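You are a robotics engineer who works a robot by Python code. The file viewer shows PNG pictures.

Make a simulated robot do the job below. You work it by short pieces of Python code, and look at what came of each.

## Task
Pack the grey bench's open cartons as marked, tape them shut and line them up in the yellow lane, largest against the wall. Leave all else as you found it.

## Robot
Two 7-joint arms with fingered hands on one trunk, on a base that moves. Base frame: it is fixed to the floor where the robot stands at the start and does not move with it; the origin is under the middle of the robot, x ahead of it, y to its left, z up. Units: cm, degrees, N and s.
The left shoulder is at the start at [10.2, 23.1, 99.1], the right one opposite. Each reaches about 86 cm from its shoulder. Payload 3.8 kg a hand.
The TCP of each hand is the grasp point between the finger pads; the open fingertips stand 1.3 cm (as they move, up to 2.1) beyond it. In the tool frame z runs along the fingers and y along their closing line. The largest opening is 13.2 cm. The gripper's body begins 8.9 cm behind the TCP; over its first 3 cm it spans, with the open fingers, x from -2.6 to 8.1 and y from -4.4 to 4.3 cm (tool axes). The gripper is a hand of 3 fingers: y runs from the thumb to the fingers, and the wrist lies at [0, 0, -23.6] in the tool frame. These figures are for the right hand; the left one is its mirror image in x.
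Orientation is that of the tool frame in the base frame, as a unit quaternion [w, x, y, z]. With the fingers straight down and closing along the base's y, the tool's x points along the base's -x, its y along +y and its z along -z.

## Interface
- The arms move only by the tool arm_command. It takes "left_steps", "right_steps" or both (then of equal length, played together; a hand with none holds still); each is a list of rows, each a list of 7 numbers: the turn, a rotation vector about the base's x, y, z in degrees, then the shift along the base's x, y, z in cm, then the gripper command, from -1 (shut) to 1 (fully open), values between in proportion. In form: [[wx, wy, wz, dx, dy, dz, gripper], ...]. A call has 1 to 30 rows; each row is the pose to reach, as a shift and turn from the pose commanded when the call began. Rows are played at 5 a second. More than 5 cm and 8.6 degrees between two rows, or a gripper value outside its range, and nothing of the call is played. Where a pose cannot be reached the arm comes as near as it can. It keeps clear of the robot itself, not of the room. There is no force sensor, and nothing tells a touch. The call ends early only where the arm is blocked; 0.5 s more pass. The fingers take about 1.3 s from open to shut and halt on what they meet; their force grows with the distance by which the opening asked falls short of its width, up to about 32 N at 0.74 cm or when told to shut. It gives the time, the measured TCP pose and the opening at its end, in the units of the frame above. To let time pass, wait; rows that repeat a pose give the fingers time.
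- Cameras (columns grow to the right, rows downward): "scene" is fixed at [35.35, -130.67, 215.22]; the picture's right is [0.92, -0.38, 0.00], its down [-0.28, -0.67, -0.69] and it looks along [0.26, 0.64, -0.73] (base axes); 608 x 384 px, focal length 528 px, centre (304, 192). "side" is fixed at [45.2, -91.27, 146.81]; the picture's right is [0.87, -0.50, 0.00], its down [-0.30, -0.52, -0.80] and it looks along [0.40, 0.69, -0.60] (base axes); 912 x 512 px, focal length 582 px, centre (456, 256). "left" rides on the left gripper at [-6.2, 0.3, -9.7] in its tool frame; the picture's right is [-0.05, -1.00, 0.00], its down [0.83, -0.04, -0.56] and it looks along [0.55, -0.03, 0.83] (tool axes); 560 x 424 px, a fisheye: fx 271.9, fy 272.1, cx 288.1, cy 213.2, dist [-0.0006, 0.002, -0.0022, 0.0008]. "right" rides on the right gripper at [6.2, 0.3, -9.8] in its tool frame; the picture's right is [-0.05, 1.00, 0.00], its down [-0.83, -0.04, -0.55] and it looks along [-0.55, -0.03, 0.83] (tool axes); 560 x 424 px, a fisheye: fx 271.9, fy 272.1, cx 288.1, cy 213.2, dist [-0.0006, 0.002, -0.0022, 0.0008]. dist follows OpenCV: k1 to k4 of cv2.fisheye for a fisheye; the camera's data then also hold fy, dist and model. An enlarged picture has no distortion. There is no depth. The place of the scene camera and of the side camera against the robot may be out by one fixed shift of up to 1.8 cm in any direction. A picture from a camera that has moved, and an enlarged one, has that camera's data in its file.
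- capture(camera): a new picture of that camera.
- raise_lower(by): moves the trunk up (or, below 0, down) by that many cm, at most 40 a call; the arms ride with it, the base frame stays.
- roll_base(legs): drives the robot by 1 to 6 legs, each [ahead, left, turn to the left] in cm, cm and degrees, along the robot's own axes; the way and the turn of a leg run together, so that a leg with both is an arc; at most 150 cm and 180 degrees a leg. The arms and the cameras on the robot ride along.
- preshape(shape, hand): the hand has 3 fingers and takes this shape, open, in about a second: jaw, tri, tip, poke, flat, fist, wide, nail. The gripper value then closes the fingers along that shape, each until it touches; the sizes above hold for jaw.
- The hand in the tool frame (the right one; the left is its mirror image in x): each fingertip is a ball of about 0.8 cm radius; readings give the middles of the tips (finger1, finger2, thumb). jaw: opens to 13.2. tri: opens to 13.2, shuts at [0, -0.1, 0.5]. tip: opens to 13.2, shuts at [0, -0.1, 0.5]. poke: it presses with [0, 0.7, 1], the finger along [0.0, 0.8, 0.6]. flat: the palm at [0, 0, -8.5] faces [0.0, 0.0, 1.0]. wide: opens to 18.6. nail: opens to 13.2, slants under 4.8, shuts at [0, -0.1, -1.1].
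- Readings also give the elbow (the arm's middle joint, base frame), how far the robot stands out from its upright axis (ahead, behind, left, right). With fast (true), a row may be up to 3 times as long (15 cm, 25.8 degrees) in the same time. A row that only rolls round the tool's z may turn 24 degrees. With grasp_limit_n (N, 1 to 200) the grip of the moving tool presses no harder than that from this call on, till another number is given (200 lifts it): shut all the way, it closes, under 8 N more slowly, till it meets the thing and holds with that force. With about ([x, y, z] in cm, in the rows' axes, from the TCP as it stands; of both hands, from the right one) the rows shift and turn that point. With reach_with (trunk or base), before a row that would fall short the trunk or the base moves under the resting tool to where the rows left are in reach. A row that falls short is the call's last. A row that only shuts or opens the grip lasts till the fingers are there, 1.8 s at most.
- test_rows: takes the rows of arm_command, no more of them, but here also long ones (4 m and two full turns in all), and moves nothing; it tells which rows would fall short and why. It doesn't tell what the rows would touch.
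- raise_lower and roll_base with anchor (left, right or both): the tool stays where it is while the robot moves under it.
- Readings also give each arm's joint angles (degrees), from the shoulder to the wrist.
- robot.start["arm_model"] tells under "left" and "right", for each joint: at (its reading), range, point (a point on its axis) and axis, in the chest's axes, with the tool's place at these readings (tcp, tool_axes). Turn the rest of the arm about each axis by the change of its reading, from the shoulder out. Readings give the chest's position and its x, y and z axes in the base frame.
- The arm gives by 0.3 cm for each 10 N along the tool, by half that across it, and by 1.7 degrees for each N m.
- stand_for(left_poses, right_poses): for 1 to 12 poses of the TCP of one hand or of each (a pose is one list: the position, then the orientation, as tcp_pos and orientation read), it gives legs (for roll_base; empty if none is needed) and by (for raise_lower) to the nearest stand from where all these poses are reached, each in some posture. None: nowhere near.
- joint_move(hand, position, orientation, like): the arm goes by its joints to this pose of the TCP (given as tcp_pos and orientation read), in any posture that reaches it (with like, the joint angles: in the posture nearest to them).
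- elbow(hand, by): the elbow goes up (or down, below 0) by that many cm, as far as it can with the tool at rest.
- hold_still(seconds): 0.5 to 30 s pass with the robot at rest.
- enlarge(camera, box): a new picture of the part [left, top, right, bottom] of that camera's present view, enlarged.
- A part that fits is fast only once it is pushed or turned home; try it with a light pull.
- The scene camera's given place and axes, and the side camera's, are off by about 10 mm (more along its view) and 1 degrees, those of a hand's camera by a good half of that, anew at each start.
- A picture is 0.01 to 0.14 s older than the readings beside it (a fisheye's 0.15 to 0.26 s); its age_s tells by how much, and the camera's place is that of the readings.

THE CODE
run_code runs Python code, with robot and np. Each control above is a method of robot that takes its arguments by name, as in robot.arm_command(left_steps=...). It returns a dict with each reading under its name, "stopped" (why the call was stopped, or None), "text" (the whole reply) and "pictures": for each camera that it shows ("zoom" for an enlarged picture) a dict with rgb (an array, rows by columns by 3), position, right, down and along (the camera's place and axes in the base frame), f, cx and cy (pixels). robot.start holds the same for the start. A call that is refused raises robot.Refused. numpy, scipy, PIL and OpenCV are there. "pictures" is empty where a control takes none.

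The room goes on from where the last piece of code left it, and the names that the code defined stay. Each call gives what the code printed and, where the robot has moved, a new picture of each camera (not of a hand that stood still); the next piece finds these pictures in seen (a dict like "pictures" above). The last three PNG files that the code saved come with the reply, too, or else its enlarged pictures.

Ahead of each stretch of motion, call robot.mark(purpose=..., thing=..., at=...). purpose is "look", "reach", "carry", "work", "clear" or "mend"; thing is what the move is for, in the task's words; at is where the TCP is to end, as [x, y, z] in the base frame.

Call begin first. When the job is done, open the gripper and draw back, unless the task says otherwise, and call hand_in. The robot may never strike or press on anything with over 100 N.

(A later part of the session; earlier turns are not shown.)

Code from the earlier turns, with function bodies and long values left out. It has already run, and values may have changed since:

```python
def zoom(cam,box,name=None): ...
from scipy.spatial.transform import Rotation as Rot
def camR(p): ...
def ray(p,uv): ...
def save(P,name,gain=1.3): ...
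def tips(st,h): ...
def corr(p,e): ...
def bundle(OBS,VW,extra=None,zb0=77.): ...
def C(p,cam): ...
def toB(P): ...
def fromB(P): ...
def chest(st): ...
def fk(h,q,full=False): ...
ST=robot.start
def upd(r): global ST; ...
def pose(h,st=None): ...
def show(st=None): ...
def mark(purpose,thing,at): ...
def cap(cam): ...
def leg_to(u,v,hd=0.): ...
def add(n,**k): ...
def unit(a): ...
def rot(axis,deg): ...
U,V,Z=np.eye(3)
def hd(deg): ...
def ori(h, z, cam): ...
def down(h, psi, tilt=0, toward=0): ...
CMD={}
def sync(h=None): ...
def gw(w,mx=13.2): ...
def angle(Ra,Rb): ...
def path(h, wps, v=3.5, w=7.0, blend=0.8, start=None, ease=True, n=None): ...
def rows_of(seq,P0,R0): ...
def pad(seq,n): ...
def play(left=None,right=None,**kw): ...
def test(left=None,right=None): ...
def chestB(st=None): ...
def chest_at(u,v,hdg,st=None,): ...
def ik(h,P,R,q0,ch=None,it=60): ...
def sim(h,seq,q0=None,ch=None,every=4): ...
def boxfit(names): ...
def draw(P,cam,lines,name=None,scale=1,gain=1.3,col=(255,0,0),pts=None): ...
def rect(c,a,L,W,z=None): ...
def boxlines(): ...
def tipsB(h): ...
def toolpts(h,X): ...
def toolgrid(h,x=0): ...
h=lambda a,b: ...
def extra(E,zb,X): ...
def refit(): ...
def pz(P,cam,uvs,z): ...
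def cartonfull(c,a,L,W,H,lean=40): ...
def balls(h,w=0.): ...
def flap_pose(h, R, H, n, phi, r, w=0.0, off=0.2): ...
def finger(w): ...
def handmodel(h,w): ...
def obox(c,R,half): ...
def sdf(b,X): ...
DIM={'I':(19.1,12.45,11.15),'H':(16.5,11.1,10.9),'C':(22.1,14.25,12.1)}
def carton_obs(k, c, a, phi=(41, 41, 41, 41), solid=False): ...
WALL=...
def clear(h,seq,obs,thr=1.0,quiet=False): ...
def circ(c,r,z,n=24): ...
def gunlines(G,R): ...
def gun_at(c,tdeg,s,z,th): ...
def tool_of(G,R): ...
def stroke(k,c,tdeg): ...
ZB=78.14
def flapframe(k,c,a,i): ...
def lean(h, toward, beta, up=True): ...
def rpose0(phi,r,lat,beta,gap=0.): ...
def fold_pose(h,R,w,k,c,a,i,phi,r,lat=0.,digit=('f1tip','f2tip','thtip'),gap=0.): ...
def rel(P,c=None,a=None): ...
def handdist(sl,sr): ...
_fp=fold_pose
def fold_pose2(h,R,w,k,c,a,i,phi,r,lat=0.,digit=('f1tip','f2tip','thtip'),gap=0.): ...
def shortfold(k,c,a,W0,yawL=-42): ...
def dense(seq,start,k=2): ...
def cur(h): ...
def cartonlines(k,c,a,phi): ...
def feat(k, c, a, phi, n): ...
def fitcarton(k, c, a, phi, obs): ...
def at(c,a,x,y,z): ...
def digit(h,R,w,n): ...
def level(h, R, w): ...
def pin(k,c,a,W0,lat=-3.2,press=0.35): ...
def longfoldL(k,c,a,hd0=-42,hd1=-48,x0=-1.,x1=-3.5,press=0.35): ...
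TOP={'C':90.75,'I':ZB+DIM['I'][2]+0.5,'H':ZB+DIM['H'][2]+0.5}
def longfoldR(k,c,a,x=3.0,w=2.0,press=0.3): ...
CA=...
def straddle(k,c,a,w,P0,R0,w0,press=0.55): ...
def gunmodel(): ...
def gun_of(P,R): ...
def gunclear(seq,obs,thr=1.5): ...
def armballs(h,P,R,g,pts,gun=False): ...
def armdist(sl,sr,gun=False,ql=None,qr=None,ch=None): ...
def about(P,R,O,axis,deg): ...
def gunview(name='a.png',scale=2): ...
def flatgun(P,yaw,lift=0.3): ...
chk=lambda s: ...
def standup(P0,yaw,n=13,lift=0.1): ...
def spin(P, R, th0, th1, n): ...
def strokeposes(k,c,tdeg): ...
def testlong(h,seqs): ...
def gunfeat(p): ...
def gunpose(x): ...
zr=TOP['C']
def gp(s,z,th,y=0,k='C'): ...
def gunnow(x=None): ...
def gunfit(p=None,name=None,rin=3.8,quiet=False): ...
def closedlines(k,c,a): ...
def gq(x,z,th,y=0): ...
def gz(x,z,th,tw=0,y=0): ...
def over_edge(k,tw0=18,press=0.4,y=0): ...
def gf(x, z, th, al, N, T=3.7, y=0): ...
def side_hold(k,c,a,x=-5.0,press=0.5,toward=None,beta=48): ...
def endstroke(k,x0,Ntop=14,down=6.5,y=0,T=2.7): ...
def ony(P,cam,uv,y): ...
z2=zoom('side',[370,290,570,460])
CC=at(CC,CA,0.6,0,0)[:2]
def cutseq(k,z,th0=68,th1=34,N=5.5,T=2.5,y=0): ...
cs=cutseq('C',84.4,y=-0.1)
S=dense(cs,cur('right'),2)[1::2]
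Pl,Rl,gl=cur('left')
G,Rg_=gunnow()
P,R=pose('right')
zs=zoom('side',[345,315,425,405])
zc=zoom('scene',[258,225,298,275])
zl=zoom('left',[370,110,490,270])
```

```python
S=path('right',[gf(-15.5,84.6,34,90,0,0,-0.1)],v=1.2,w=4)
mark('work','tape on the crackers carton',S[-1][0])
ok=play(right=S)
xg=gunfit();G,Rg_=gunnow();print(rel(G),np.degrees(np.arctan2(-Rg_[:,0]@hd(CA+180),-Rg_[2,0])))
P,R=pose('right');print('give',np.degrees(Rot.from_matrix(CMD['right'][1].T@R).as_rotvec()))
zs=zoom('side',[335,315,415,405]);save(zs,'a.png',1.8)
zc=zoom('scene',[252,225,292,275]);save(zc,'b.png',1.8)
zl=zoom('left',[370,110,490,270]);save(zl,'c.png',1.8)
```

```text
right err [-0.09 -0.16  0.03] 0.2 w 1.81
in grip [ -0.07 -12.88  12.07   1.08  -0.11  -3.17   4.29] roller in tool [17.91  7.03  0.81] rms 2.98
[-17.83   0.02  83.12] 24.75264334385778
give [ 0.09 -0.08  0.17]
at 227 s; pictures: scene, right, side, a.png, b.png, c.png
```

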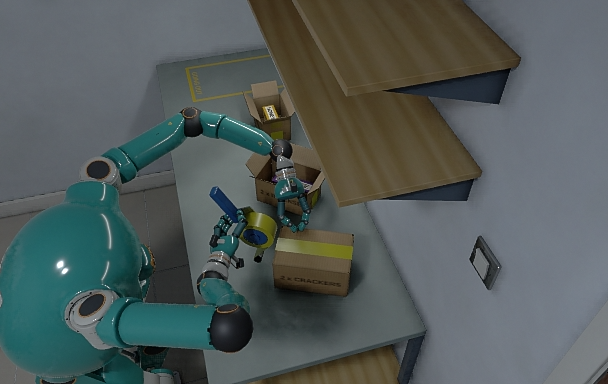

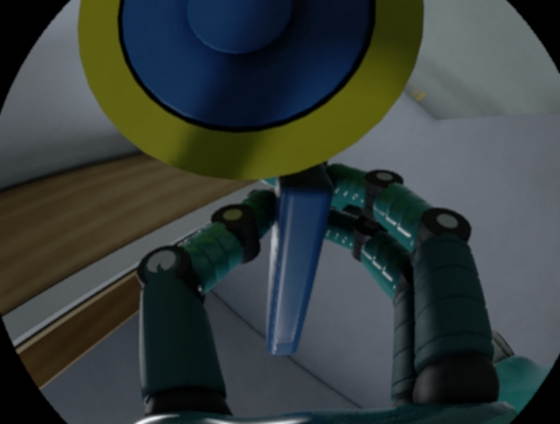

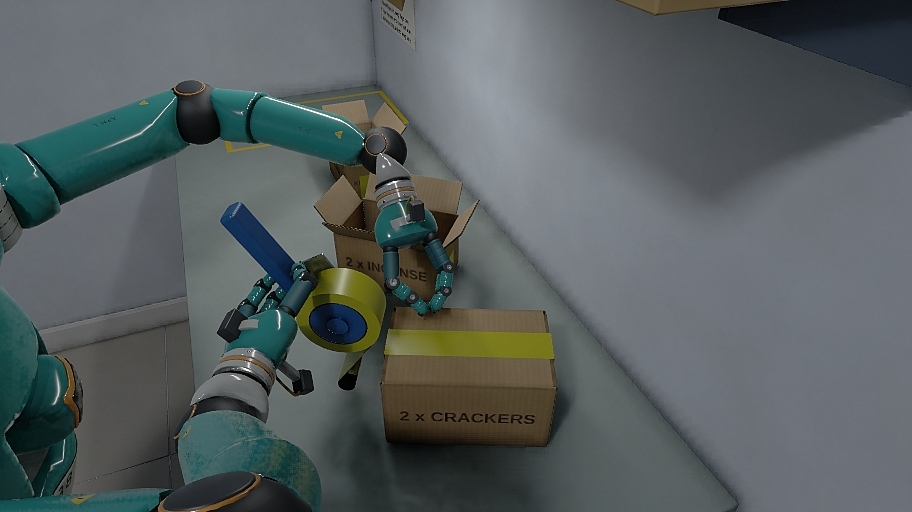

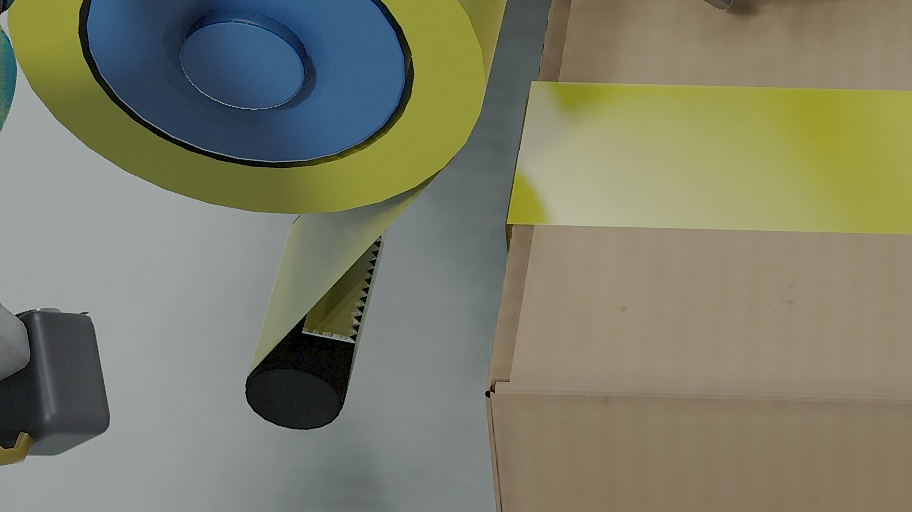

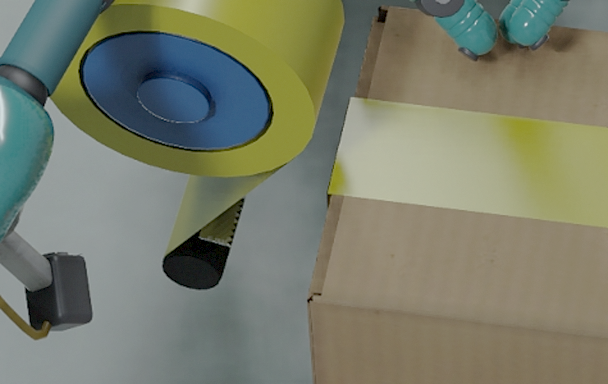

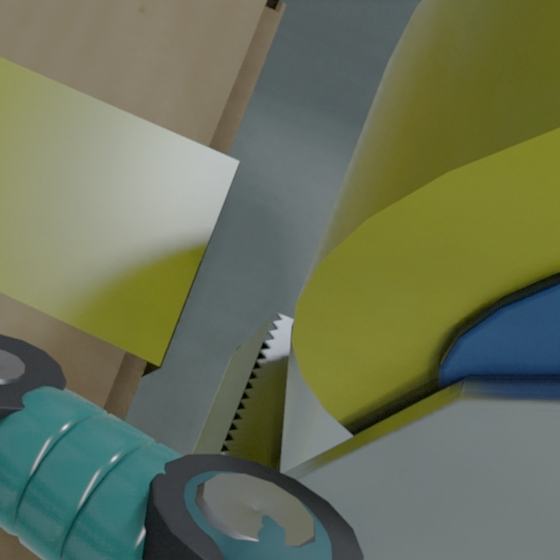

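```python
CCc,CAc=CC.copy(),CA+1.0
POSE={'C':(CCc,CAc),'I':(np.array([79.9,-2.9]),-40.),'H':(np.array([82.7,34.9]),90.5)}
def foldplan(k,c,a,W0,x1,xr,sepL=1.0,sepR=0.6,yawL=-42,hd0=-42,hd1=-48,verbose=True):
    e,f=hd(a),hd(a+90);D={}
    pr,pl,SR,SL,ph0,ph1=shortfold(k,c,a,W0,yawL)
    SL=[(p+f*min(sepL,0.3*max(0,j-5)),r,g) for j,(p,r,g) in enumerate(SL)];SR=[(p-f*min(sepR,0.2*max(0,j-5)),r,g) for j,(p,r,g) in enumerate(SR)]
    SL,SR,ph0,ph1=SL[:13],SR[:13],ph0[:13],ph1[:13]
    PR=pin(k,c,a,W0,lat=-(DIM[k][1]/2-3.9) if k=='C' else -(DIM[k][1]/2-3.3))
    p2,S2,ph2=longfoldL(k,c,a,hd0,hd1,x0=x1+2.0,x1=x1)
    S2=[(p+f*np.interp(q,[-72,-34],[0.8,0]),r,g) for (p,r,g),q in zip(S2,ph2)]
    p3,S3,ph3=longfoldR(k,c,a,x=xr,press=0.65)
    D.update(pr=pr,pl=pl,SR=SR,SL=SL,ph0=ph0,ph1=ph1,PR=PR,p2=p2,S2=S2,ph2=ph2,p3=p3,S3=S3,ph3=ph3)
    if verbose:
        for a_,b_,p,q in zip(SR,SL,ph0,ph1): print(p,np.round(rel(a_[0],c,a),1),q,np.round(rel(b_[0],c,a),1))
        ob=lambda i:carton_obs(k,c,a,(ph0[i],ph1[i],41,43))
        clear('right',SR,ob,1.2);clear('left',SL,ob,1.2);print('hands',handdist(SL,SR),'pin',handdist([SL[-1]],[PR]),rel(PR[0],c,a))
        clear('left',S2,lambda i:carton_obs(k,c,a,(-90,-90,ph2[i],42)),1.2);clear('right',[PR]*len(ph2),lambda i:carton_obs(k,c,a,(None,None,ph2[i],42)),1.2)
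        print('hands',handdist(S2,[PR]*len(S2)),[np.round(rel(s[0],c,a),1).tolist() for s in S2[::3]])
        clear('right',S3,lambda i:carton_obs(k,c,a,(None,None,-90,ph3[i])),1.2);print('hands',handdist([S2[-1]]*len(S3),S3),[np.round(rel(s[0],c,a),1).tolist() for s in S3[::3]])
        st=straddle(k,c,a,5.2,*S2[-1][:2],0.3);print('straddle',handdist(st,[S3[-1]]*len(st)),[np.round(rel(st[-1][0]+digit('left',st[-1][1],5.2,n),c,a),1) for n in('f1tip','f2tip','thtip')])
    return D
print('crackers');_=foldplan('C',CCc,CAc,9.6,-3.5,3.0)
print('incense');FI=foldplan('I',*POSE['I'],8.0,-2.2,4.2)
```

```text
crackers
41 [10.6  1.1 94.3] 41 [-18.3  -1.4  93.9]
30 [ 9.7 -0.5 95.4] 30 [-17.3  -1.5  94.6]
18 [ 8.4 -1.1 96.3] 18 [-16.   -1.4  95.2]
6 [ 7.  -0.9 96.8] 6 [-14.6  -1.3  95.6]
-6 [ 5.7 -0.5 97. ] -8 [-12.6  -0.8  96.3]
-18 [ 4.5 -0.3 97. ] -22 [-10.6  -0.5  96.5]
-28 [ 3.5 -0.7 96.8] -38 [-8.9 -0.2 95.9]
-38 [ 2.6 -1.1 96.4] -54 [-7.9  0.7 95.1]
-48 [ 1.8 -1.5 95.8] -68 [-7.2  1.5 94.1]
-60 [ 0.9 -1.8 95. ] -80 [-6.8  2.  93.2]
-72 [ 0.3 -2.1 94. ] -90 [-6.6  2.3 92.4]
-84 [-0.2 -2.4 92.8] -95 [-6.6  2.5 92. ]
-92 [-0.4 -2.6 92. ] -95 [-6.6  2.5 92. ]
right clearance {'Cflap0': (-0.0, 8, 'f2tip'), 'Cflap1': (0.87, 12, 'thtip')}
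left clearance {'Cflap1': (-0.0, 12, 'f2tip'), 'Cwall2': (1.04, 12, 'f2dip'), 'Cflap2': (0.51, 12, 'f2pip')}
hands (1.74, 8, 'f1tip', 'thtip') pin (3.72, 0, 'thtip', 'thtip') [ 0.   -3.22 91.37]
left clearance {'Cflap1': (-0.12, 12, 'f2tip'), 'Cflap2': (-0.25, 12, 'f2tip')}
right clearance {'Cflap2': (0.81, 10, 'f1tip')}
hands (3.27, 12, 'thdip', 'thtip') [[1.0, 14.3, 94.6], [1.1, 10.4, 96.0], [-0.7, 5.3, 96.0], [-3.1, 2.6, 93.8], [-3.9, 2.3, 92.1]]
right clearance {'Cflap3': (-0.29, 12, 'f2tip')}
hands (3.55, 12, 'f1tip', 'thdip') [[3.0, -13.2, 93.8], [3.0, -9.8, 95.5], [3.0, -5.0, 96.0], [3.0, -2.5, 93.8], [3.0, -2.3, 92.1]]
straddle (3.42, 8, 'f1tip', 'thdip') [array([-2.7,  1.8, 92.7]), array([-3.5,  3.3, 91. ]), array([-8.6, -1.3, 91. ])]
incense
41 [ 9.4 -1.  92.7] 41 [-16.3  -1.4  92.2]
30 [ 8.5 -1.4 93.6] 30 [-15.3  -1.5  92.8]
18 [ 7.4 -1.4 94.5] 18 [-14.2  -1.4  93.3]
6 [ 6.2 -1.1 95. ] 6 [-13.   -1.3  93.8]
-6 [ 5.1 -0.6 95.2] -8 [-11.2  -0.8  94.5]
-18 [ 4.1 -0.3 95.2] -22 [-9.4 -0.5 94.7]
-28 [ 3.2 -0.7 95.1] -38 [-8.  -0.2 94.3]
-38 [ 2.5 -1.1 94.7] -54 [-7.1  0.7 93.6]
-48 [ 1.7 -1.5 94.3] -68 [-6.5  1.5 92.8]
-60 [ 1.  -1.8 93.6] -80 [-6.2  2.  92.1]
-72 [ 0.4 -2.1 92.7] -90 [-6.   2.3 91.4]
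-84 [ 0.  -2.4 91.8] -95 [-6.   2.5 91.1]
-92 [-0.2 -2.6 91.1] -95 [-6.   2.5 91.1]
right clearance {'Iflap0': (-0.0, 12, 'f2tip'), 'Iflap1': (0.86, 12, 'thtip')}
left clearance {'Iflap1': (-0.0, 12, 'f2tip'), 'Iwall2': (0.8, 11, 'f2dip'), 'Iflap2': (-0.12, 12, 'f2pip')}
hands (1.69, 7, 'f1tip', 'thdist') pin (3.53, 0, 'thtip', 'thtip') [ 0.   -2.92 90.41]
left clearance {'Iflap1': (0.43, 12, 'f2tip'), 'Iwall2': (0.93, 12, 'f2dip'), 'Iflap2': (-0.25, 12, 'f2tip')}
right clearance {'Iflap2': (0.57, 10, 'f1tip')}
hands (2.96, 12, 'thdip', 'thtip') [[2.3, 12.8, 93.0], [2.4, 9.4, 94.2], [0.6, 4.9, 94.3], [-1.8, 2.6, 92.6], [-2.6, 2.3, 91.2]]
right clearance {'Iflap3': (-0.3, 12, 'f2tip')}
hands (3.52, 12, 'f1tip', 'thdip') [[4.2, -11.7, 92.1], [4.2, -8.7, 93.7], [4.2, -4.6, 94.3], [4.2, -2.5, 92.6], [4.2, -2.3, 91.1]]
straddle (3.38, 8, 'f1tip', 'thdip') [array([-1.4,  1.8, 91.7]), array([-2.2,  3.3, 90. ]), array([-7.3, -1.3, 90. ])]
at 227 s; pictures: none, as the robot has not moved
```

```python
def longfoldR(k,c,a,x=3.0,w=2.0,press=0.3,x0=None):
    F=DIM[k][1]/2;ph=[42,31,19,7,-6,-20,-34,-48,-61,-72,-82,-90];S=[];x0=x if x0 is None else x0
    for p in ph:
        R=lean('right',a+90,np.interp(p,[-90,0,42],[42,54,60]))
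        P=_fp('right',R,w,k,c,a,3,p,np.interp(p,[-90,-30,0,42],[F-2.9,F-2.0,F-1.6,F-0.6]),0.);P=P+hd(a)*(np.interp(p,[-75,-15],[x,x0])-rel(P,c,a)[0])
        S.append((P+Z*np.interp(p,[-90,-60],[0.3,0]),R,gw(w)))
    R=S[-1][1];d=digit('right',R,w,'f2tip');q=rel(S[-1][0],c,a)
    S[-1]=(at(c,a,x,min(q[1],-2.3),TOP[k]+0.8-d[2]),R,gw(w));S.append((S[-1][0]-Z*press,R,gw(w)));ph.append(-90)
    return (S[0][0]-hd(a+90)*1.5,*S[0][1:]),S,ph
def basenow(): b=ST['robot x, y, heading'];p=toB([b[0],b[1],0]);return p[0],p[1],b[2]+6.35
def carry(ps,b_from,b_to):
    # the pose that a tool at ps has after the base went from b_from to b_to
    M=rot(Z,b_to[2]-b_from[2]);return (np.array([*b_to[:2],0])+M@(ps[0]-[*b_from[:2],0]),M@ps[1],*ps[2:])
def sweep(ps,b0,b1,n=14): return [carry(ps,b0,tuple(np.array(b0)+(np.array(b1)-b0)*t)) for t in np.linspace(0,1,n)]
def laydown(P,yaw,th0=-50):
    F=(*flatgun(P,yaw,0.1),-1);su=standup(F[0],yaw);sp=spin(su[-1][0],su[-1][1],-90,th0,5);return F,su,sp
B1=(15.5,10.,-8.);B0=basenow();ch1=chest_at(*B1)
OB1={**WALL,**carton_obs('I',*POSE['I']),**carton_obs('H',*POSE['H']),'Cbody':obox([*CCc,ZB+6.3],np.c_[hd(CAc),hd(CAc+90),Z],[11.2,7.15,6.3])}
PK=(60.5,-15.);YK=132
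F,su,sp=laydown(PK,YK);dn=sp[::-1]+su[::-1]+[F]
gunclear(dn,OB1,4);clear('right',dn,OB1,3)
preR1=(dn[0][0]+Z*3.5,*dn[0][1:]);preR0=carry(preR1,B1,B0)
preL1=(FI['pl'][0]+Z*6-hd(-40)*2,FI['pl'][1],gw(0.3));preL0=carry(preL1,B1,B0)
print(preR0[0],preL0[0],rel(preL0[0]))
sw=sweep(preR0,B0,B1);gunclear(sw,OB1,4);clear('right',sw,OB1,3);clear('left',sweep(preL0,B0,B1),OB1,4)
Pl=CMD['left'][0]
sl=path('left',[(Pl+Z*4,None,None),(Pl+Z*7+[-4,2,0],None,None),preL0],v=3,w=7)
sr=path('right',[(*tool_of(*gun_at((56,-33),151,0,84,10)),-1),preR0],v=3.5,w=7)
gunclear(sr,OB1,3);clear('right',sr,OB1,3);clear('left',sl[2:],OB1,3);print(len(sl),len(sr))
ql,qr=armdist(sl,sr,True)
sim('right',sr,every=4);q=sim('right',dn,qr,ch1,every=4)
test(left=sl,right=sr+[carry(p,B1,B0) for p in dn]);
```

```text
gun {'bench': (-0.01, 17, 26)}
right clearance {'bench': (1.65, 18, 'f1tip')}
[ 56.66 -53.68  94.2 ] [ 63.11 -27.65  98.24] [-18.12   0.85  98.24]
gun {'bench': (3.53, 0, 30)}
right clearance {}
left clearance {'Iflap1': (2.53, 10, 'f2tip'), 'Iflap3': (2.69, 8, 'f2tip')}
gun {'bench': (2.91, 8, 4), 'Cbody': (2.32, 5, 30)}
right clearance {}
left clearance {}
8 15
short 3 0.0 0.6
short 4 0.0 1.0
short 5 0.0 1.2
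short 6 0.0 1.1
short 7 0.0 1.0
short 8 0.0 0.7
short 9 0.0 0.4
arms (3.65, 0, 'thdip', 'gun')
0 [ 57.9 -27.4 101.7] [ 129   62 -120  140  -48  -51   14] err 0.0 0.0 elb [ 50. -73. 119.] reach 26.7
3 [ 56.6 -31.7 102.5] [ 148   57 -147  144  -58  -66   48] err 0.6 1.0 elb [ 48. -69. 127.] reach 24.9
4 [ 56.2 -33.4 102.4] [ 146   63 -147  144  -62  -62   54] err 1.0 1.9 elb [ 47. -72. 126.] reach 24.9
5 [ 56.2 -35.4 101.7] [ 143   69 -147  144  -68  -60   60] err 1.2 2.3 elb [ 46. -75. 124.] reach 24.9
6 [ 56.3 -37.6 100.8] [ 139   75 -147  144  -73  -57   66] err 1.1 2.2 elb [ 45. -78. 122.] reach 24.9
7 [ 56.3 -39.8  99.9] [ 135   80 -147  144  -77  -55   73] err 1.0 2.0 elb [ 43. -80. 121.] reach 24.9
8 [ 56.4 -42.1  99. ] [ 133   86 -147  144  -82  -53   80] err 0.7 1.5 elb [ 41. -83. 119.] reach 24.9
9 [ 56.4 -44.3  98.1] [ 130   91 -147  144  -86  -50   87] err 0.4 0.8 elb [ 38. -84. 118.] reach 24.9
12 [ 56.6 -50.9  95.3] [ 124  104 -147  140 -101  -46  117] err 0.0 0.0 elb [ 31. -87. 117.] reach 26.8
14 [ 56.7 -53.7  94.2] [ 122  108 -147  137 -107  -46  130] err 0.0 0.0 elb [ 29. -88. 116.] reach 28.2
0 [ 53.9 -16.2  90.7] [ 115   98 -147  133 -104  -55  125] err 0.0 0.0 elb [ 27. -46. 115.] reach 30.1
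4 [ 55.9 -18.5  87.3] [ 111   91 -147  124 -103  -63  160] err 0.0 0.0 elb [ 31. -45. 114.] reach 34.5
8 [ 57.5 -17.7  86.6] [ 127  101 -146  131  -97  -26  170] err 0.0 0.0 elb [ 26. -46. 117.] reach 31.1
12 [ 59.  -16.3  85.4] [ 146   91 -147  132   56  -12   37] err 0.0 0.0 elb [ 31. -43. 122.] reach 30.7
16 [ 60.2 -15.3  82.5] [ 149   65 -143  120  103  -30   13] err 0.0 0.0 elb [ 41. -34. 127.] reach 36.3
18 [ 60.5 -15.   81.1] [ 144   55 -138  110  115  -43    8] err 0.0 0.0 elb [ 45. -29. 126.] reach 40.5
right hand would fall short: row 4, 5, 6, 7, 8, 9, 10 (row 4: joint 3, 4 at its end (1 is at the shoulder); short by 1.4 cm and 6.0 degrees; another posture of the arm reaches the last pose; with reach_with the robot looks for a place from which the rows are in reach)
left fingertips at the last pose, as now bent (base frame): [[60.8, -35.5, 99.0], [60.5, -34.2, 97.0], [58.7, -35.1, 98.1]]
right fingertips at the last pose, as now bent (base frame): [[57.4, -56.2, 80.6], [58.8, -58.1, 80.7], [55.7, -59.4, 80.8]]
at 227 s; pictures: scene, side
```

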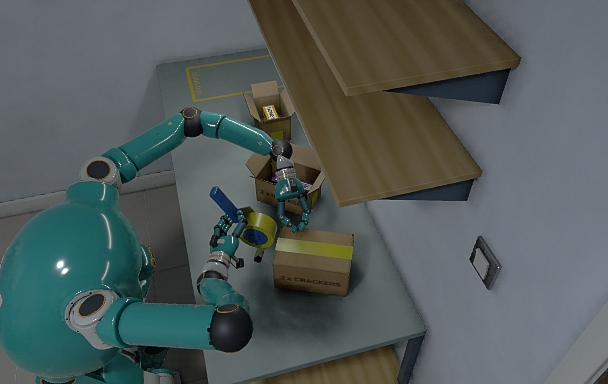

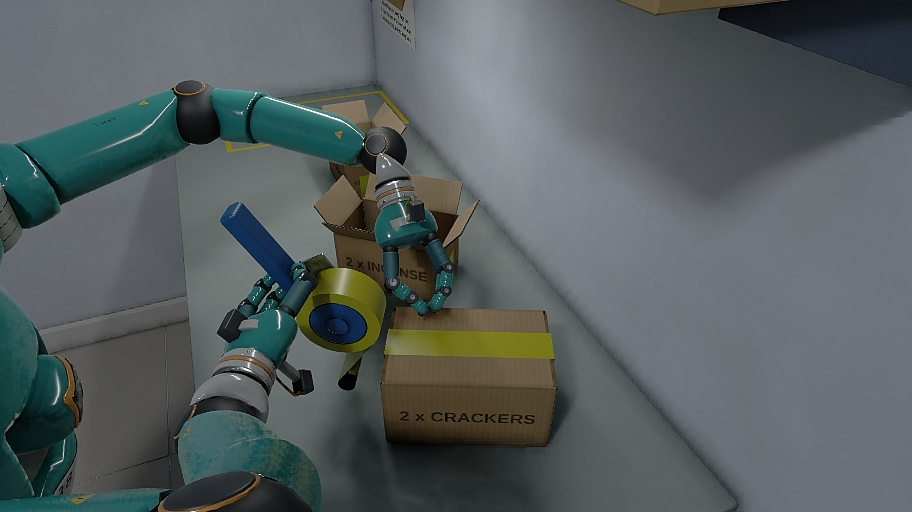

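```python
def testseq(h,S):
    idx=np.unique(np.round(np.linspace(0,len(S)-1,min(len(S),30))).astype(int))
    r=robot.test_rows(**{h+'_steps':rows_of([S[i] for i in idx],*CMD[h])});t=r['text'].split('\n')[0];print('   ',t[:230]);return 'every row' in t
for PK,YK in (((61,-15.5),132),((59,-19),132),((59,-18),140),((58,-21),145)):
    F,su,sp=laydown(PK,YK);dn=sp[::-1]+su[::-1]+[F]
    Gd,Rd=gun_of(*dn[0][:2])
    sr=path('right',[(*tool_of(*gun_at((57.5,-20),(YK+154)/2,0,84.3,0)),-1),(dn[0][0]+Z*1.0,*dn[0][1:]),dn[0]],v=3.5,w=7)
    print(PK,YK,np.round(dn[0][0],1),np.round(Gd,1),len(sr));gunclear(sr+dn,OB1,3);clear('right',sr+dn,OB1,2.5)
    testseq('right',sr+dn)
```

```text
(61, -15.5) 132 [ 54.4 -16.7  90.7] [43.5 -4.6 81.5] 15
gun {'bench': (-0.01, 32, 26), 'Cbody': (2.49, 0, 6)}
right clearance {'bench': (1.65, 33, 'f1tip')}
    every row is in reach
(59, -19) 132 [ 52.4 -20.2  90.7] [41.5 -8.1 81.5] 15
gun {'bench': (-0.01, 32, 26), 'Cbody': (2.49, 0, 6)}
right clearance {'bench': (1.65, 33, 'f1tip')}
    right hand would fall short: row 12, 13, 14 (row 12: the arm would meet the robot's body; short by 2.1 cm and 7.0 degrees; another posture of the arm reaches the last pose; with reach_with the robot looks for a place from which th
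(59, -18) 140 [ 52.6 -20.1  90.7] [40.1 -9.7 81.5] 15
gun {'bench': (-0.01, 32, 26), 'Cbody': (2.49, 0, 6)}
right clearance {'bench': (1.65, 33, 'f1tip')}
    every row is in reach
(58, -21) 145 [ 51.8 -23.7  90.7] [ 38.5 -14.3  81.5] 15
gun {'bench': (-0.01, 32, 26), 'Cbody': (2.49, 0, 6)}
right clearance {'bench': (1.65, 33, 'f1tip')}
    every row is in reach
at 227 s; pictures: scene, side
```

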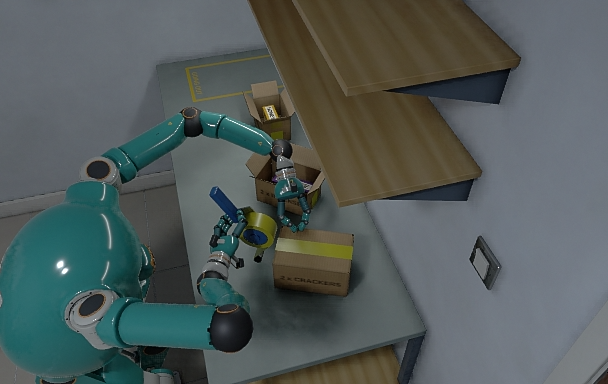

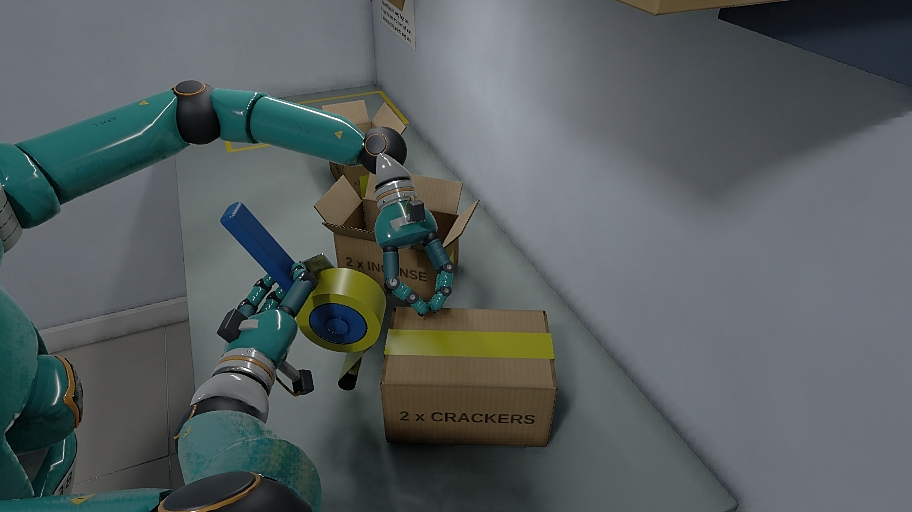

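```python
PK,YK=(61,-15.5),132
F,su,sp=laydown(PK,YK,-58);dn=sp[::-1]+su[::-1]+[F]
sr=path('right',[(*tool_of(*gun_at((57.5,-20),143,0,84.3,0)),-1),(dn[0][0]+Z*1.2,*dn[0][1:]),dn[0]],v=3.5,w=7)
Pl=CMD['left'][0]
sl=path('left',[(Pl+Z*4,None,None),(Pl+Z*9+[-1,6,0],None,None),([69,-2,101],preL1[1],None),preL1],v=3.8,w=7)
S=[cur('right')]*2+sr+dn[1:]
clear('left',sl[2:],OB1,3);gunclear(S,OB1,2);armdist(sl,S,True)
r=test(left=sl,right=S)
if 'every row' in r['text']:
    mark('carry','tape gun',F[0]);ok=play(left=sl,right=S);show()
    xg=gunfit(name='a.png');G,Rg_=gunnow();print(G)
    save(zoom('right',[300,200,500,400]),'b.png',1.6)
```

```text
left clearance {}
gun {'bench': (-0.01, 34, 26)}
arms (3.12, 0, 'thdip', 'gun')
every row is in reach
left fingertips at the last pose, as now bent (base frame): [[65.4, 0.3, 99.0], [65.4, 1.7, 97.0], [63.5, 1.0, 98.1]]
right fingertips at the last pose, as now bent (base frame): [[59.6, -20.2, 80.6], [60.7, -22.3, 80.7], [57.5, -23.2, 80.8]]
left err [ 0.03 -0.25 -0.04] 0.2 w 0.28
right err [-0.05 -0.08  0.12] 0.3 w 1.7
left P [63.96  8.4  98.2 ] x [-0.08  0.57 -0.82] z [ 0.11 -0.81 -0.57] w 0.28 q [45.0, 91.0, -9.9, 71.6, -37.5, 92.7, -172.7] elb [ 32.37  21.51 107.93]
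right P [ 60.95 -15.58  81.21] x [-0.67  0.75  0.  ] z [-0.  0. -1.] w 1.7 q [110.4, 5.6, -69.8, 63.7, 79.4, -91.3, 38.6] elb [ 53.08 -44.46 104.83]
base [ 14.98 -33.18] 0.15 chest [ 18.88 -33.27 108.66] [0.897, -0.0994, -0.4308] trunk [-38.7, 9.5] t 235.0 out [53.6, 28.0, 66.2, 31.5]
in grip [-5.66  2.35  3.47  0.39 -0.11 -0.44  3.88] roller in tool [18.53  4.34 -1.57] rms 0.57
[51.85  1.13 82.84]
at 235 s; pictures: scene, right, left, side, a.png, b.png
```

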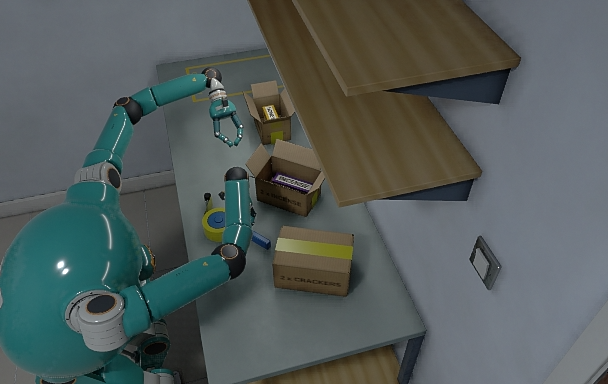

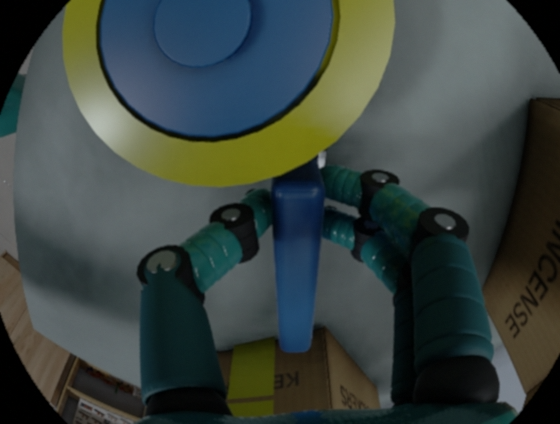

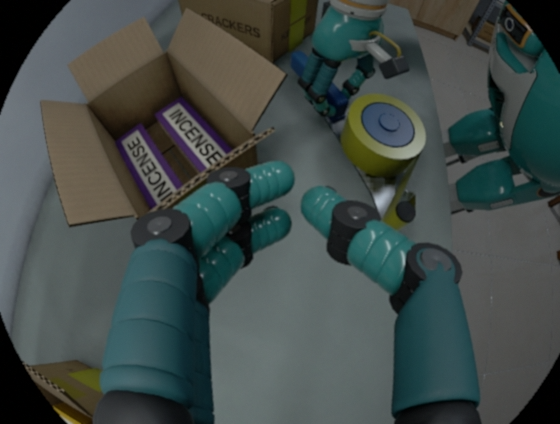

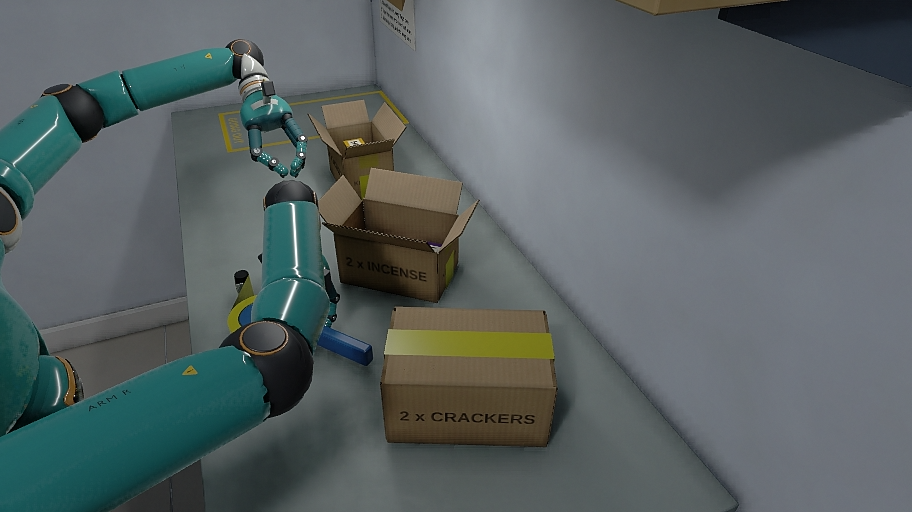

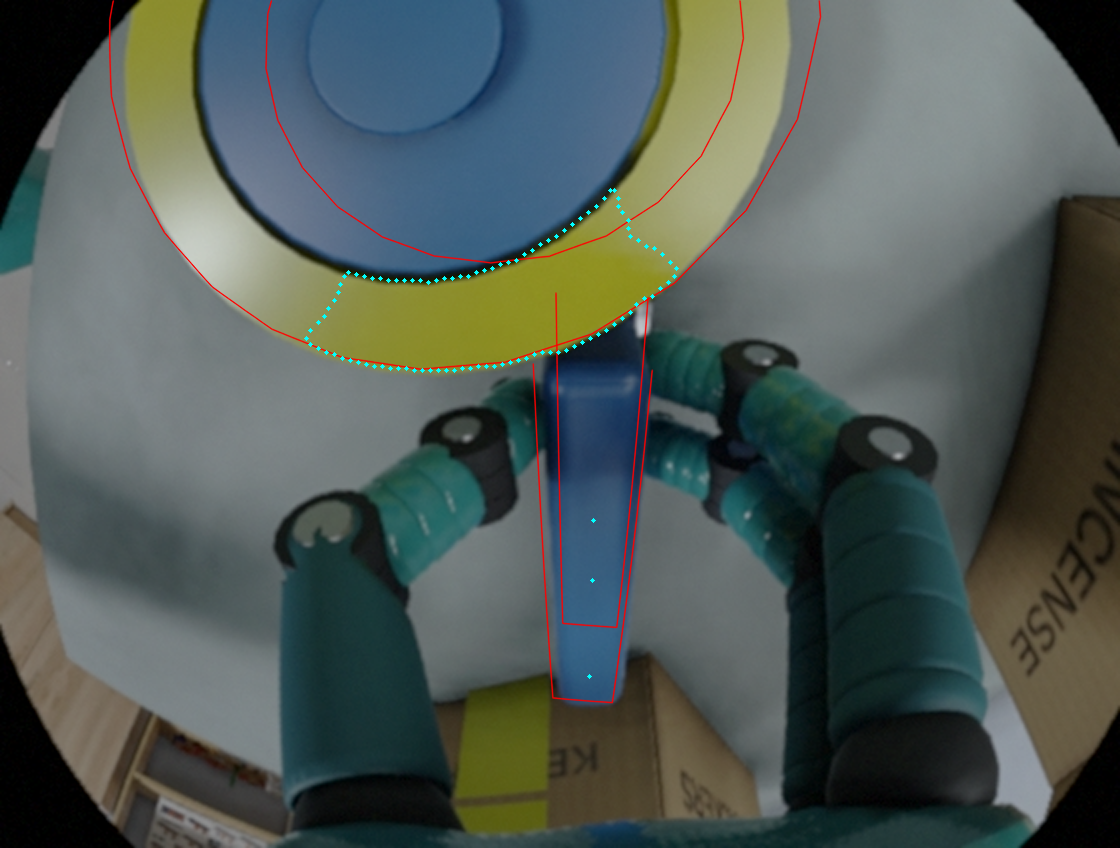

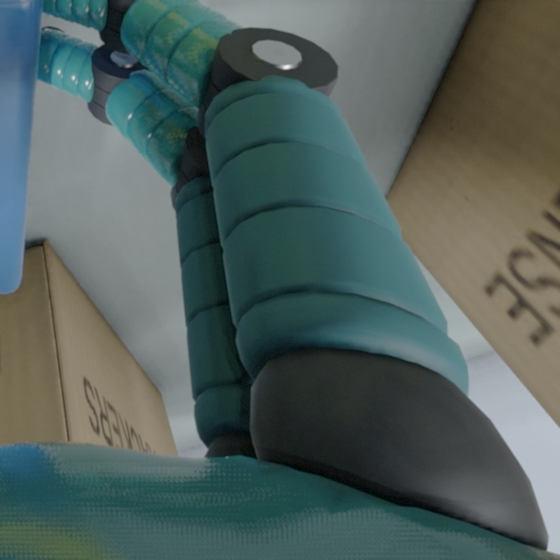

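```python
save(zoom('left',[255,0,335,70]),'c.png',1.5)
GRASP1=pose('right');Rpic1=cap('right')
P,R,g=cur('right');pr=FI['pr']
wait=(pr[0]+Z*7-hd(-40)*6-hd(50)*4,pr[1],pr[2])
sr=[(P,R,gw(4.6))]*2
sr+=path('right',[(P+Z*5,R,None),(P+Z*17+[3,-1.5,0],down('right',105,10,60),None),wait],v=3.6,w=7.5,start=sr[-1])
clear('right',sr,OB1,2.5);print(wait[0]);sim('right',sr,every=5)
if testseq('right',sr):
    mark('clear','tape gun',wait[0]);ok=play(right=sr)
    if ok:
        mark('reach','end flaps of the incense carton',pr[0])
        upd(robot.roll_base(legs=[leg_to(*B1)],anchor='both'));sync();show()
        ln=cartonlines('I',*POSE['I'],(41,41,41,41))
        draw(cap('left'),'left',ln,'a.png',2);draw(cap('right'),'right',ln,'b.png',2)
```

```text
right clearance {'bench': (1.65, 1, 'f1tip')}
[80.35 -9.75 99.66]
0 [ 61.  -15.5  81.1] [110   5 -70  63  79 -91  38] err 0.0 0.0 elb [ 53. -44. 105.] reach 55.9
5 [ 62.4 -16.2  91.7] [117  11 -62  69  83 -97  52] err 0.0 0.0 elb [ 54. -46. 110.] reach 54.6
10 [ 69.2 -14.7  98.6] [117  18 -54  70  79 -86  76] err 0.0 0.0 elb [ 55. -50. 111.] reach 54.3
15 [ 78.1 -10.7  99.4] [111  17 -52  66  62 -63 102] err 0.0 0.0 elb [ 55. -50. 107.] reach 55.2
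17 [80.4 -9.8 99.7] [110  15 -52  64  56 -58 110] err 0.0 0.0 elb [ 55. -50. 106.] reach 55.7
    every row is in reach
right err [ 0.05 -0.15  0.18] 0.2 w 7.64
left P [63.75  7.72 98.28] x [-0.08  0.57 -0.82] z [ 0.11 -0.81 -0.58] w 0.28 q [76.8, 73.7, -37.7, 123.0, -79.9, 48.7, -101.5] elb [ 50.64  54.1  105.33]
right P [ 80.31 -10.55  99.77] x [0.4  0.47 0.78] z [ 0.51  0.6  -0.62] w 7.65 q [85.8, 57.0, -33.5, 86.6, 90.5, -63.5, 72.5] elb [ 43.68 -37.33 103.45]
base [15.88  9.16] -8.35 chest [ 19.36   8.84 108.82] [0.8747, -0.2303, -0.4264] trunk [-38.9, 9.3] t 248.9 out [72.9, 28.0, 56.2, 50.0]
at 249 s; pictures: scene, right, left, side, c.png, a.png, b.png
```

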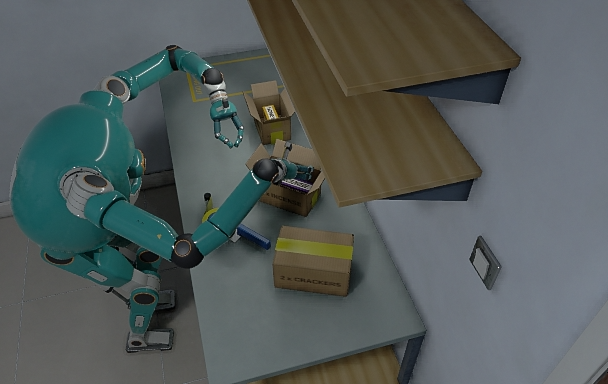

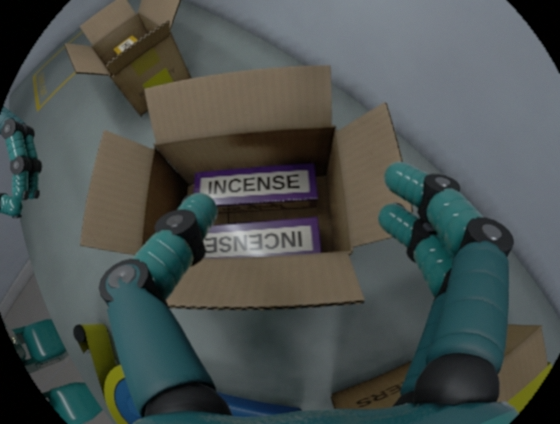

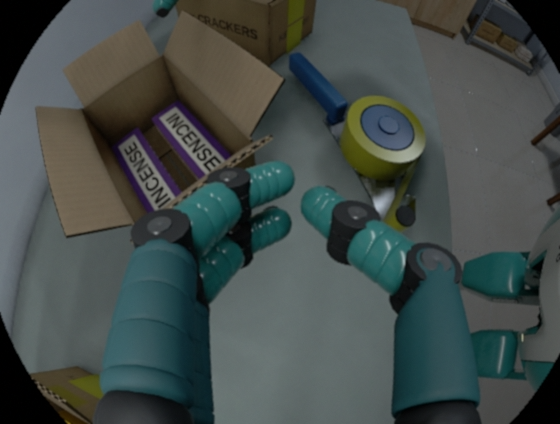

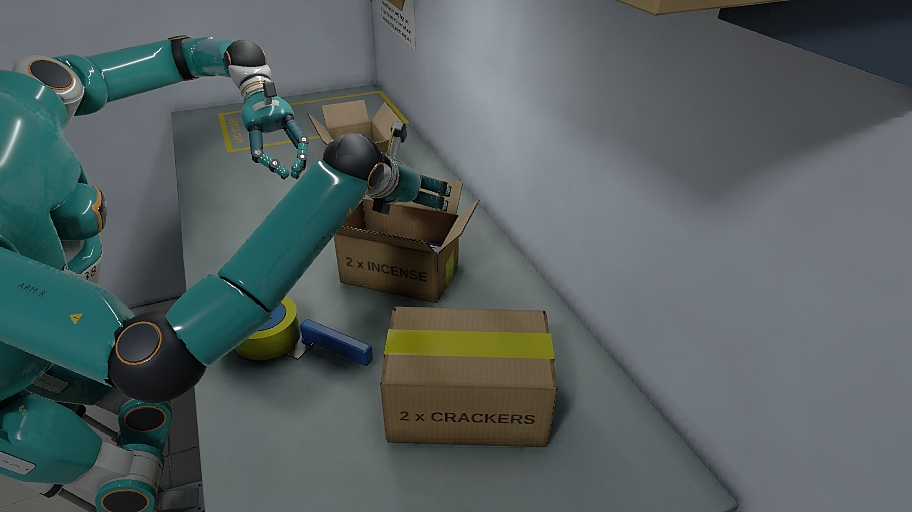

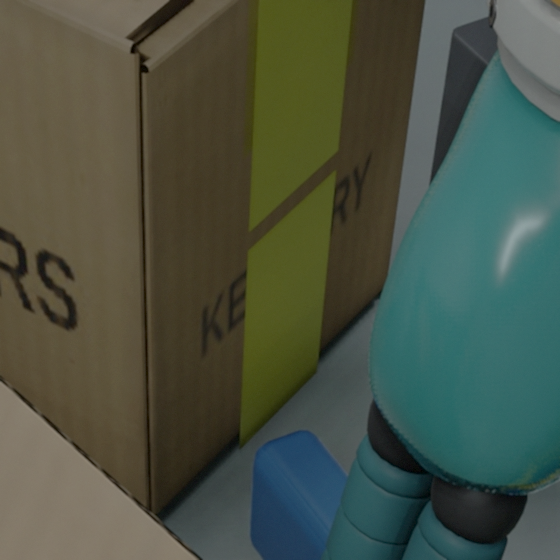

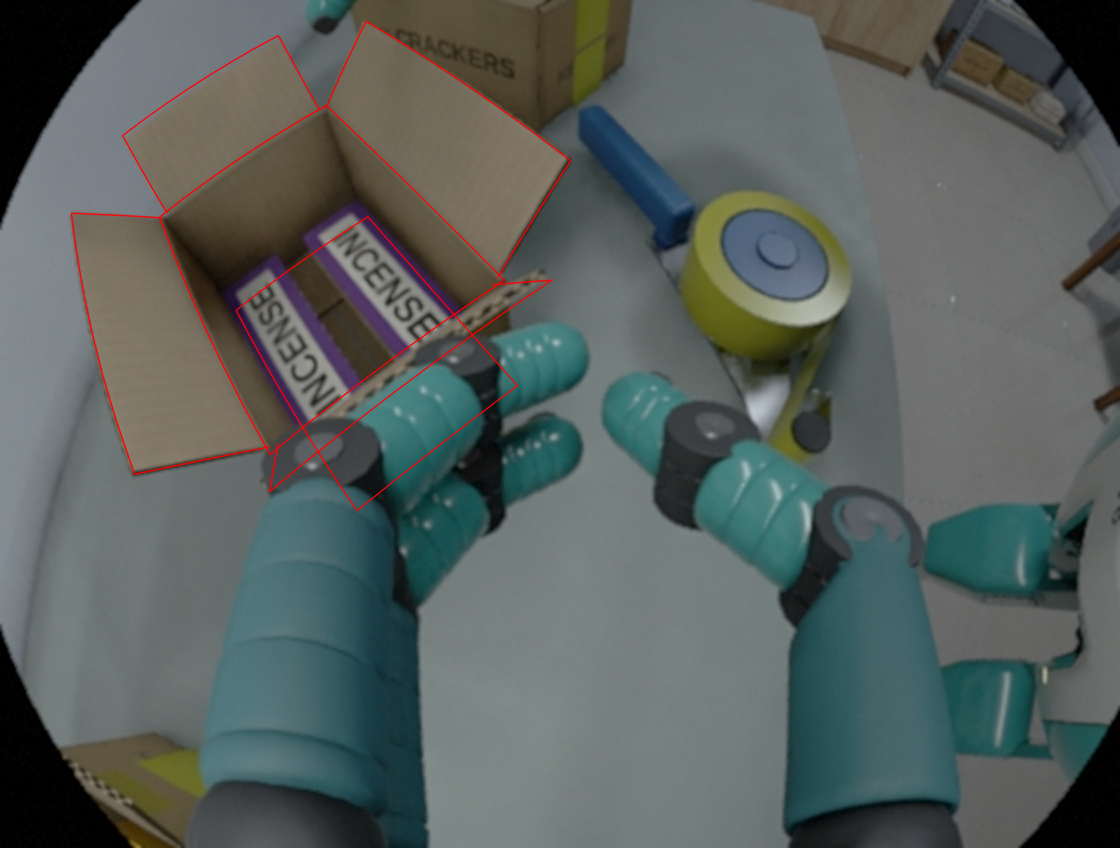

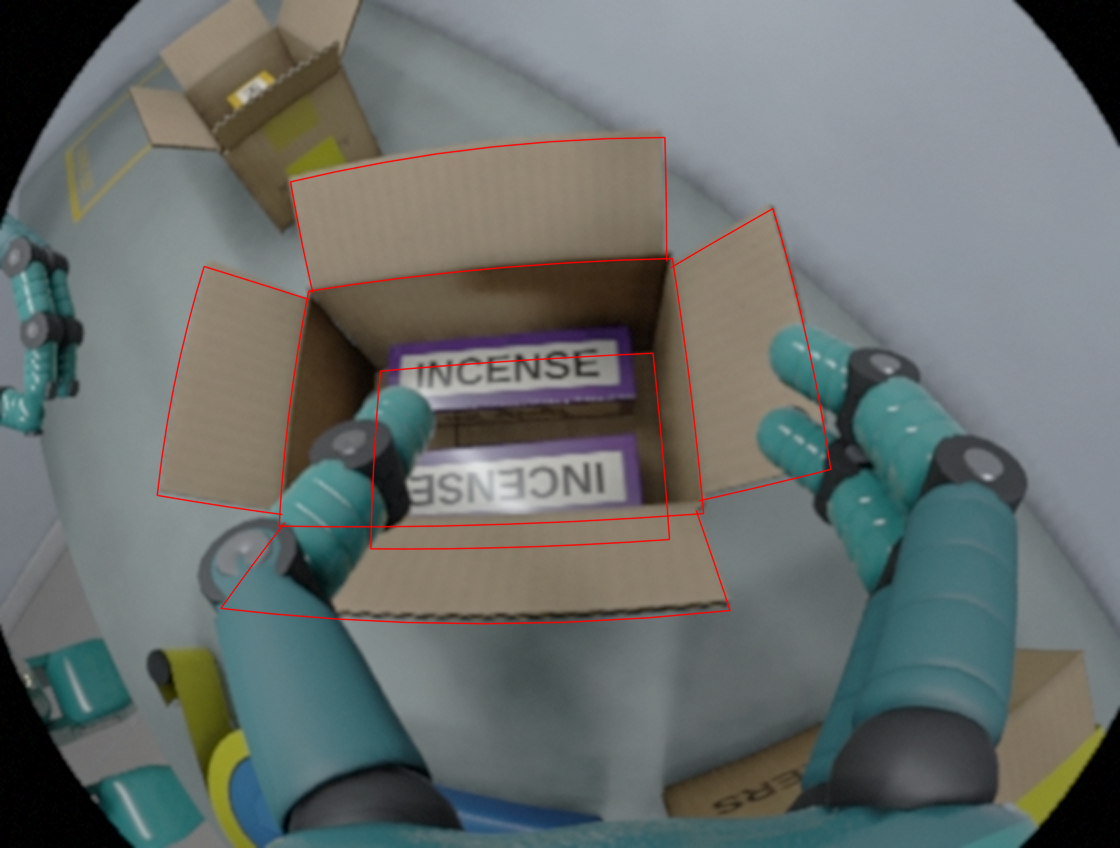

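```python
CC,CA=np.array([79.95,-2.85]),-40.;e,f=hd(CA),hd(CA+90);K='I'
FI=foldplan('I',CC,CA,8.0,-2.2,4.2,sepL=0.65,verbose=False)
FI['p3'],FI['S3'],FI['ph3']=longfoldR('I',CC,CA,x=4.2,press=0.6,x0=0.3)
pr,pl=FI['pr'],FI['pl']
sr=path('right',[(pr[0]+Z*4.8+e*0.6,pr[1],pr[2]),pr],v=2.5,blend=0.6)
sl=path('left',[pl],n=len(sr))
OB={**WALL,**carton_obs('H',*POSE['H']),**carton_obs('I',CC,CA)}
clear('right',sr,OB,1.5);clear('left',sl,OB,1.5)
SR=sr+dense(FI['SR'][:5],sr[-1])+FI['SR'][5:];SL=sl+dense(FI['SL'][:5],sl[-1])+FI['SL'][5:]
SL[-2:]=[(p+Z*0.15,r,g) for p,r,g in SL[-2:]]
SR+=path('right',[FI['PR']],n=3,start=SR[-1]);print(handdist(pad(SL,len(SR)),SR))
r=test(left=SL,right=SR)
if 'every row' in r['text']:
    mark('work','end flaps of the incense carton',SR[-1][0]);ok=play(left=SL,right=SR)
    print([np.round(rel(x),1) for x in tipsB('left')],[np.round(rel(x),1) for x in tipsB('right')])
    ln=cartonlines('I',CC,CA,(-90,-90,41,41))
    draw(cap('left'),'left',ln,'a.png',2);draw(cap('right'),'right',ln,'b.png',2)
```

```text
right clearance {'Iflap0': (1.29, 6, 'f1tip')}
left clearance {'Iflap1': (1.4, 6, 'f1dip')}
(1.55, 20, 'f1tip', 'thtip')
every row is in reach
left fingertips at the last pose, as now bent (base frame): [[77.6, -7.0, 91.7], [77.6, -5.3, 90.0], [75.6, -6.1, 90.9]]
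right fingertips at the last pose, as now bent (base frame): [[81.5, -15.8, 90.9], [80.2, -17.3, 89.7], [73.5, -10.5, 89.8]]
left err [ 0.13  0.04 -0.1 ] 0.2 w 0.34
right err [-0.1   0.23  0.17] 0.3 w 7.64
[array([-4.3,  2.2, 91.6]), array([-5.3,  3.5, 89.9]), array([-6.4,  1.3, 90.9])] [array([ 4.3, -1. , 91.1]), array([ 4.3, -3.1, 89.8]), array([-5.1, -3.1, 89.9])]
at 255 s; pictures: scene, right, left, side, a.png, b.png
```

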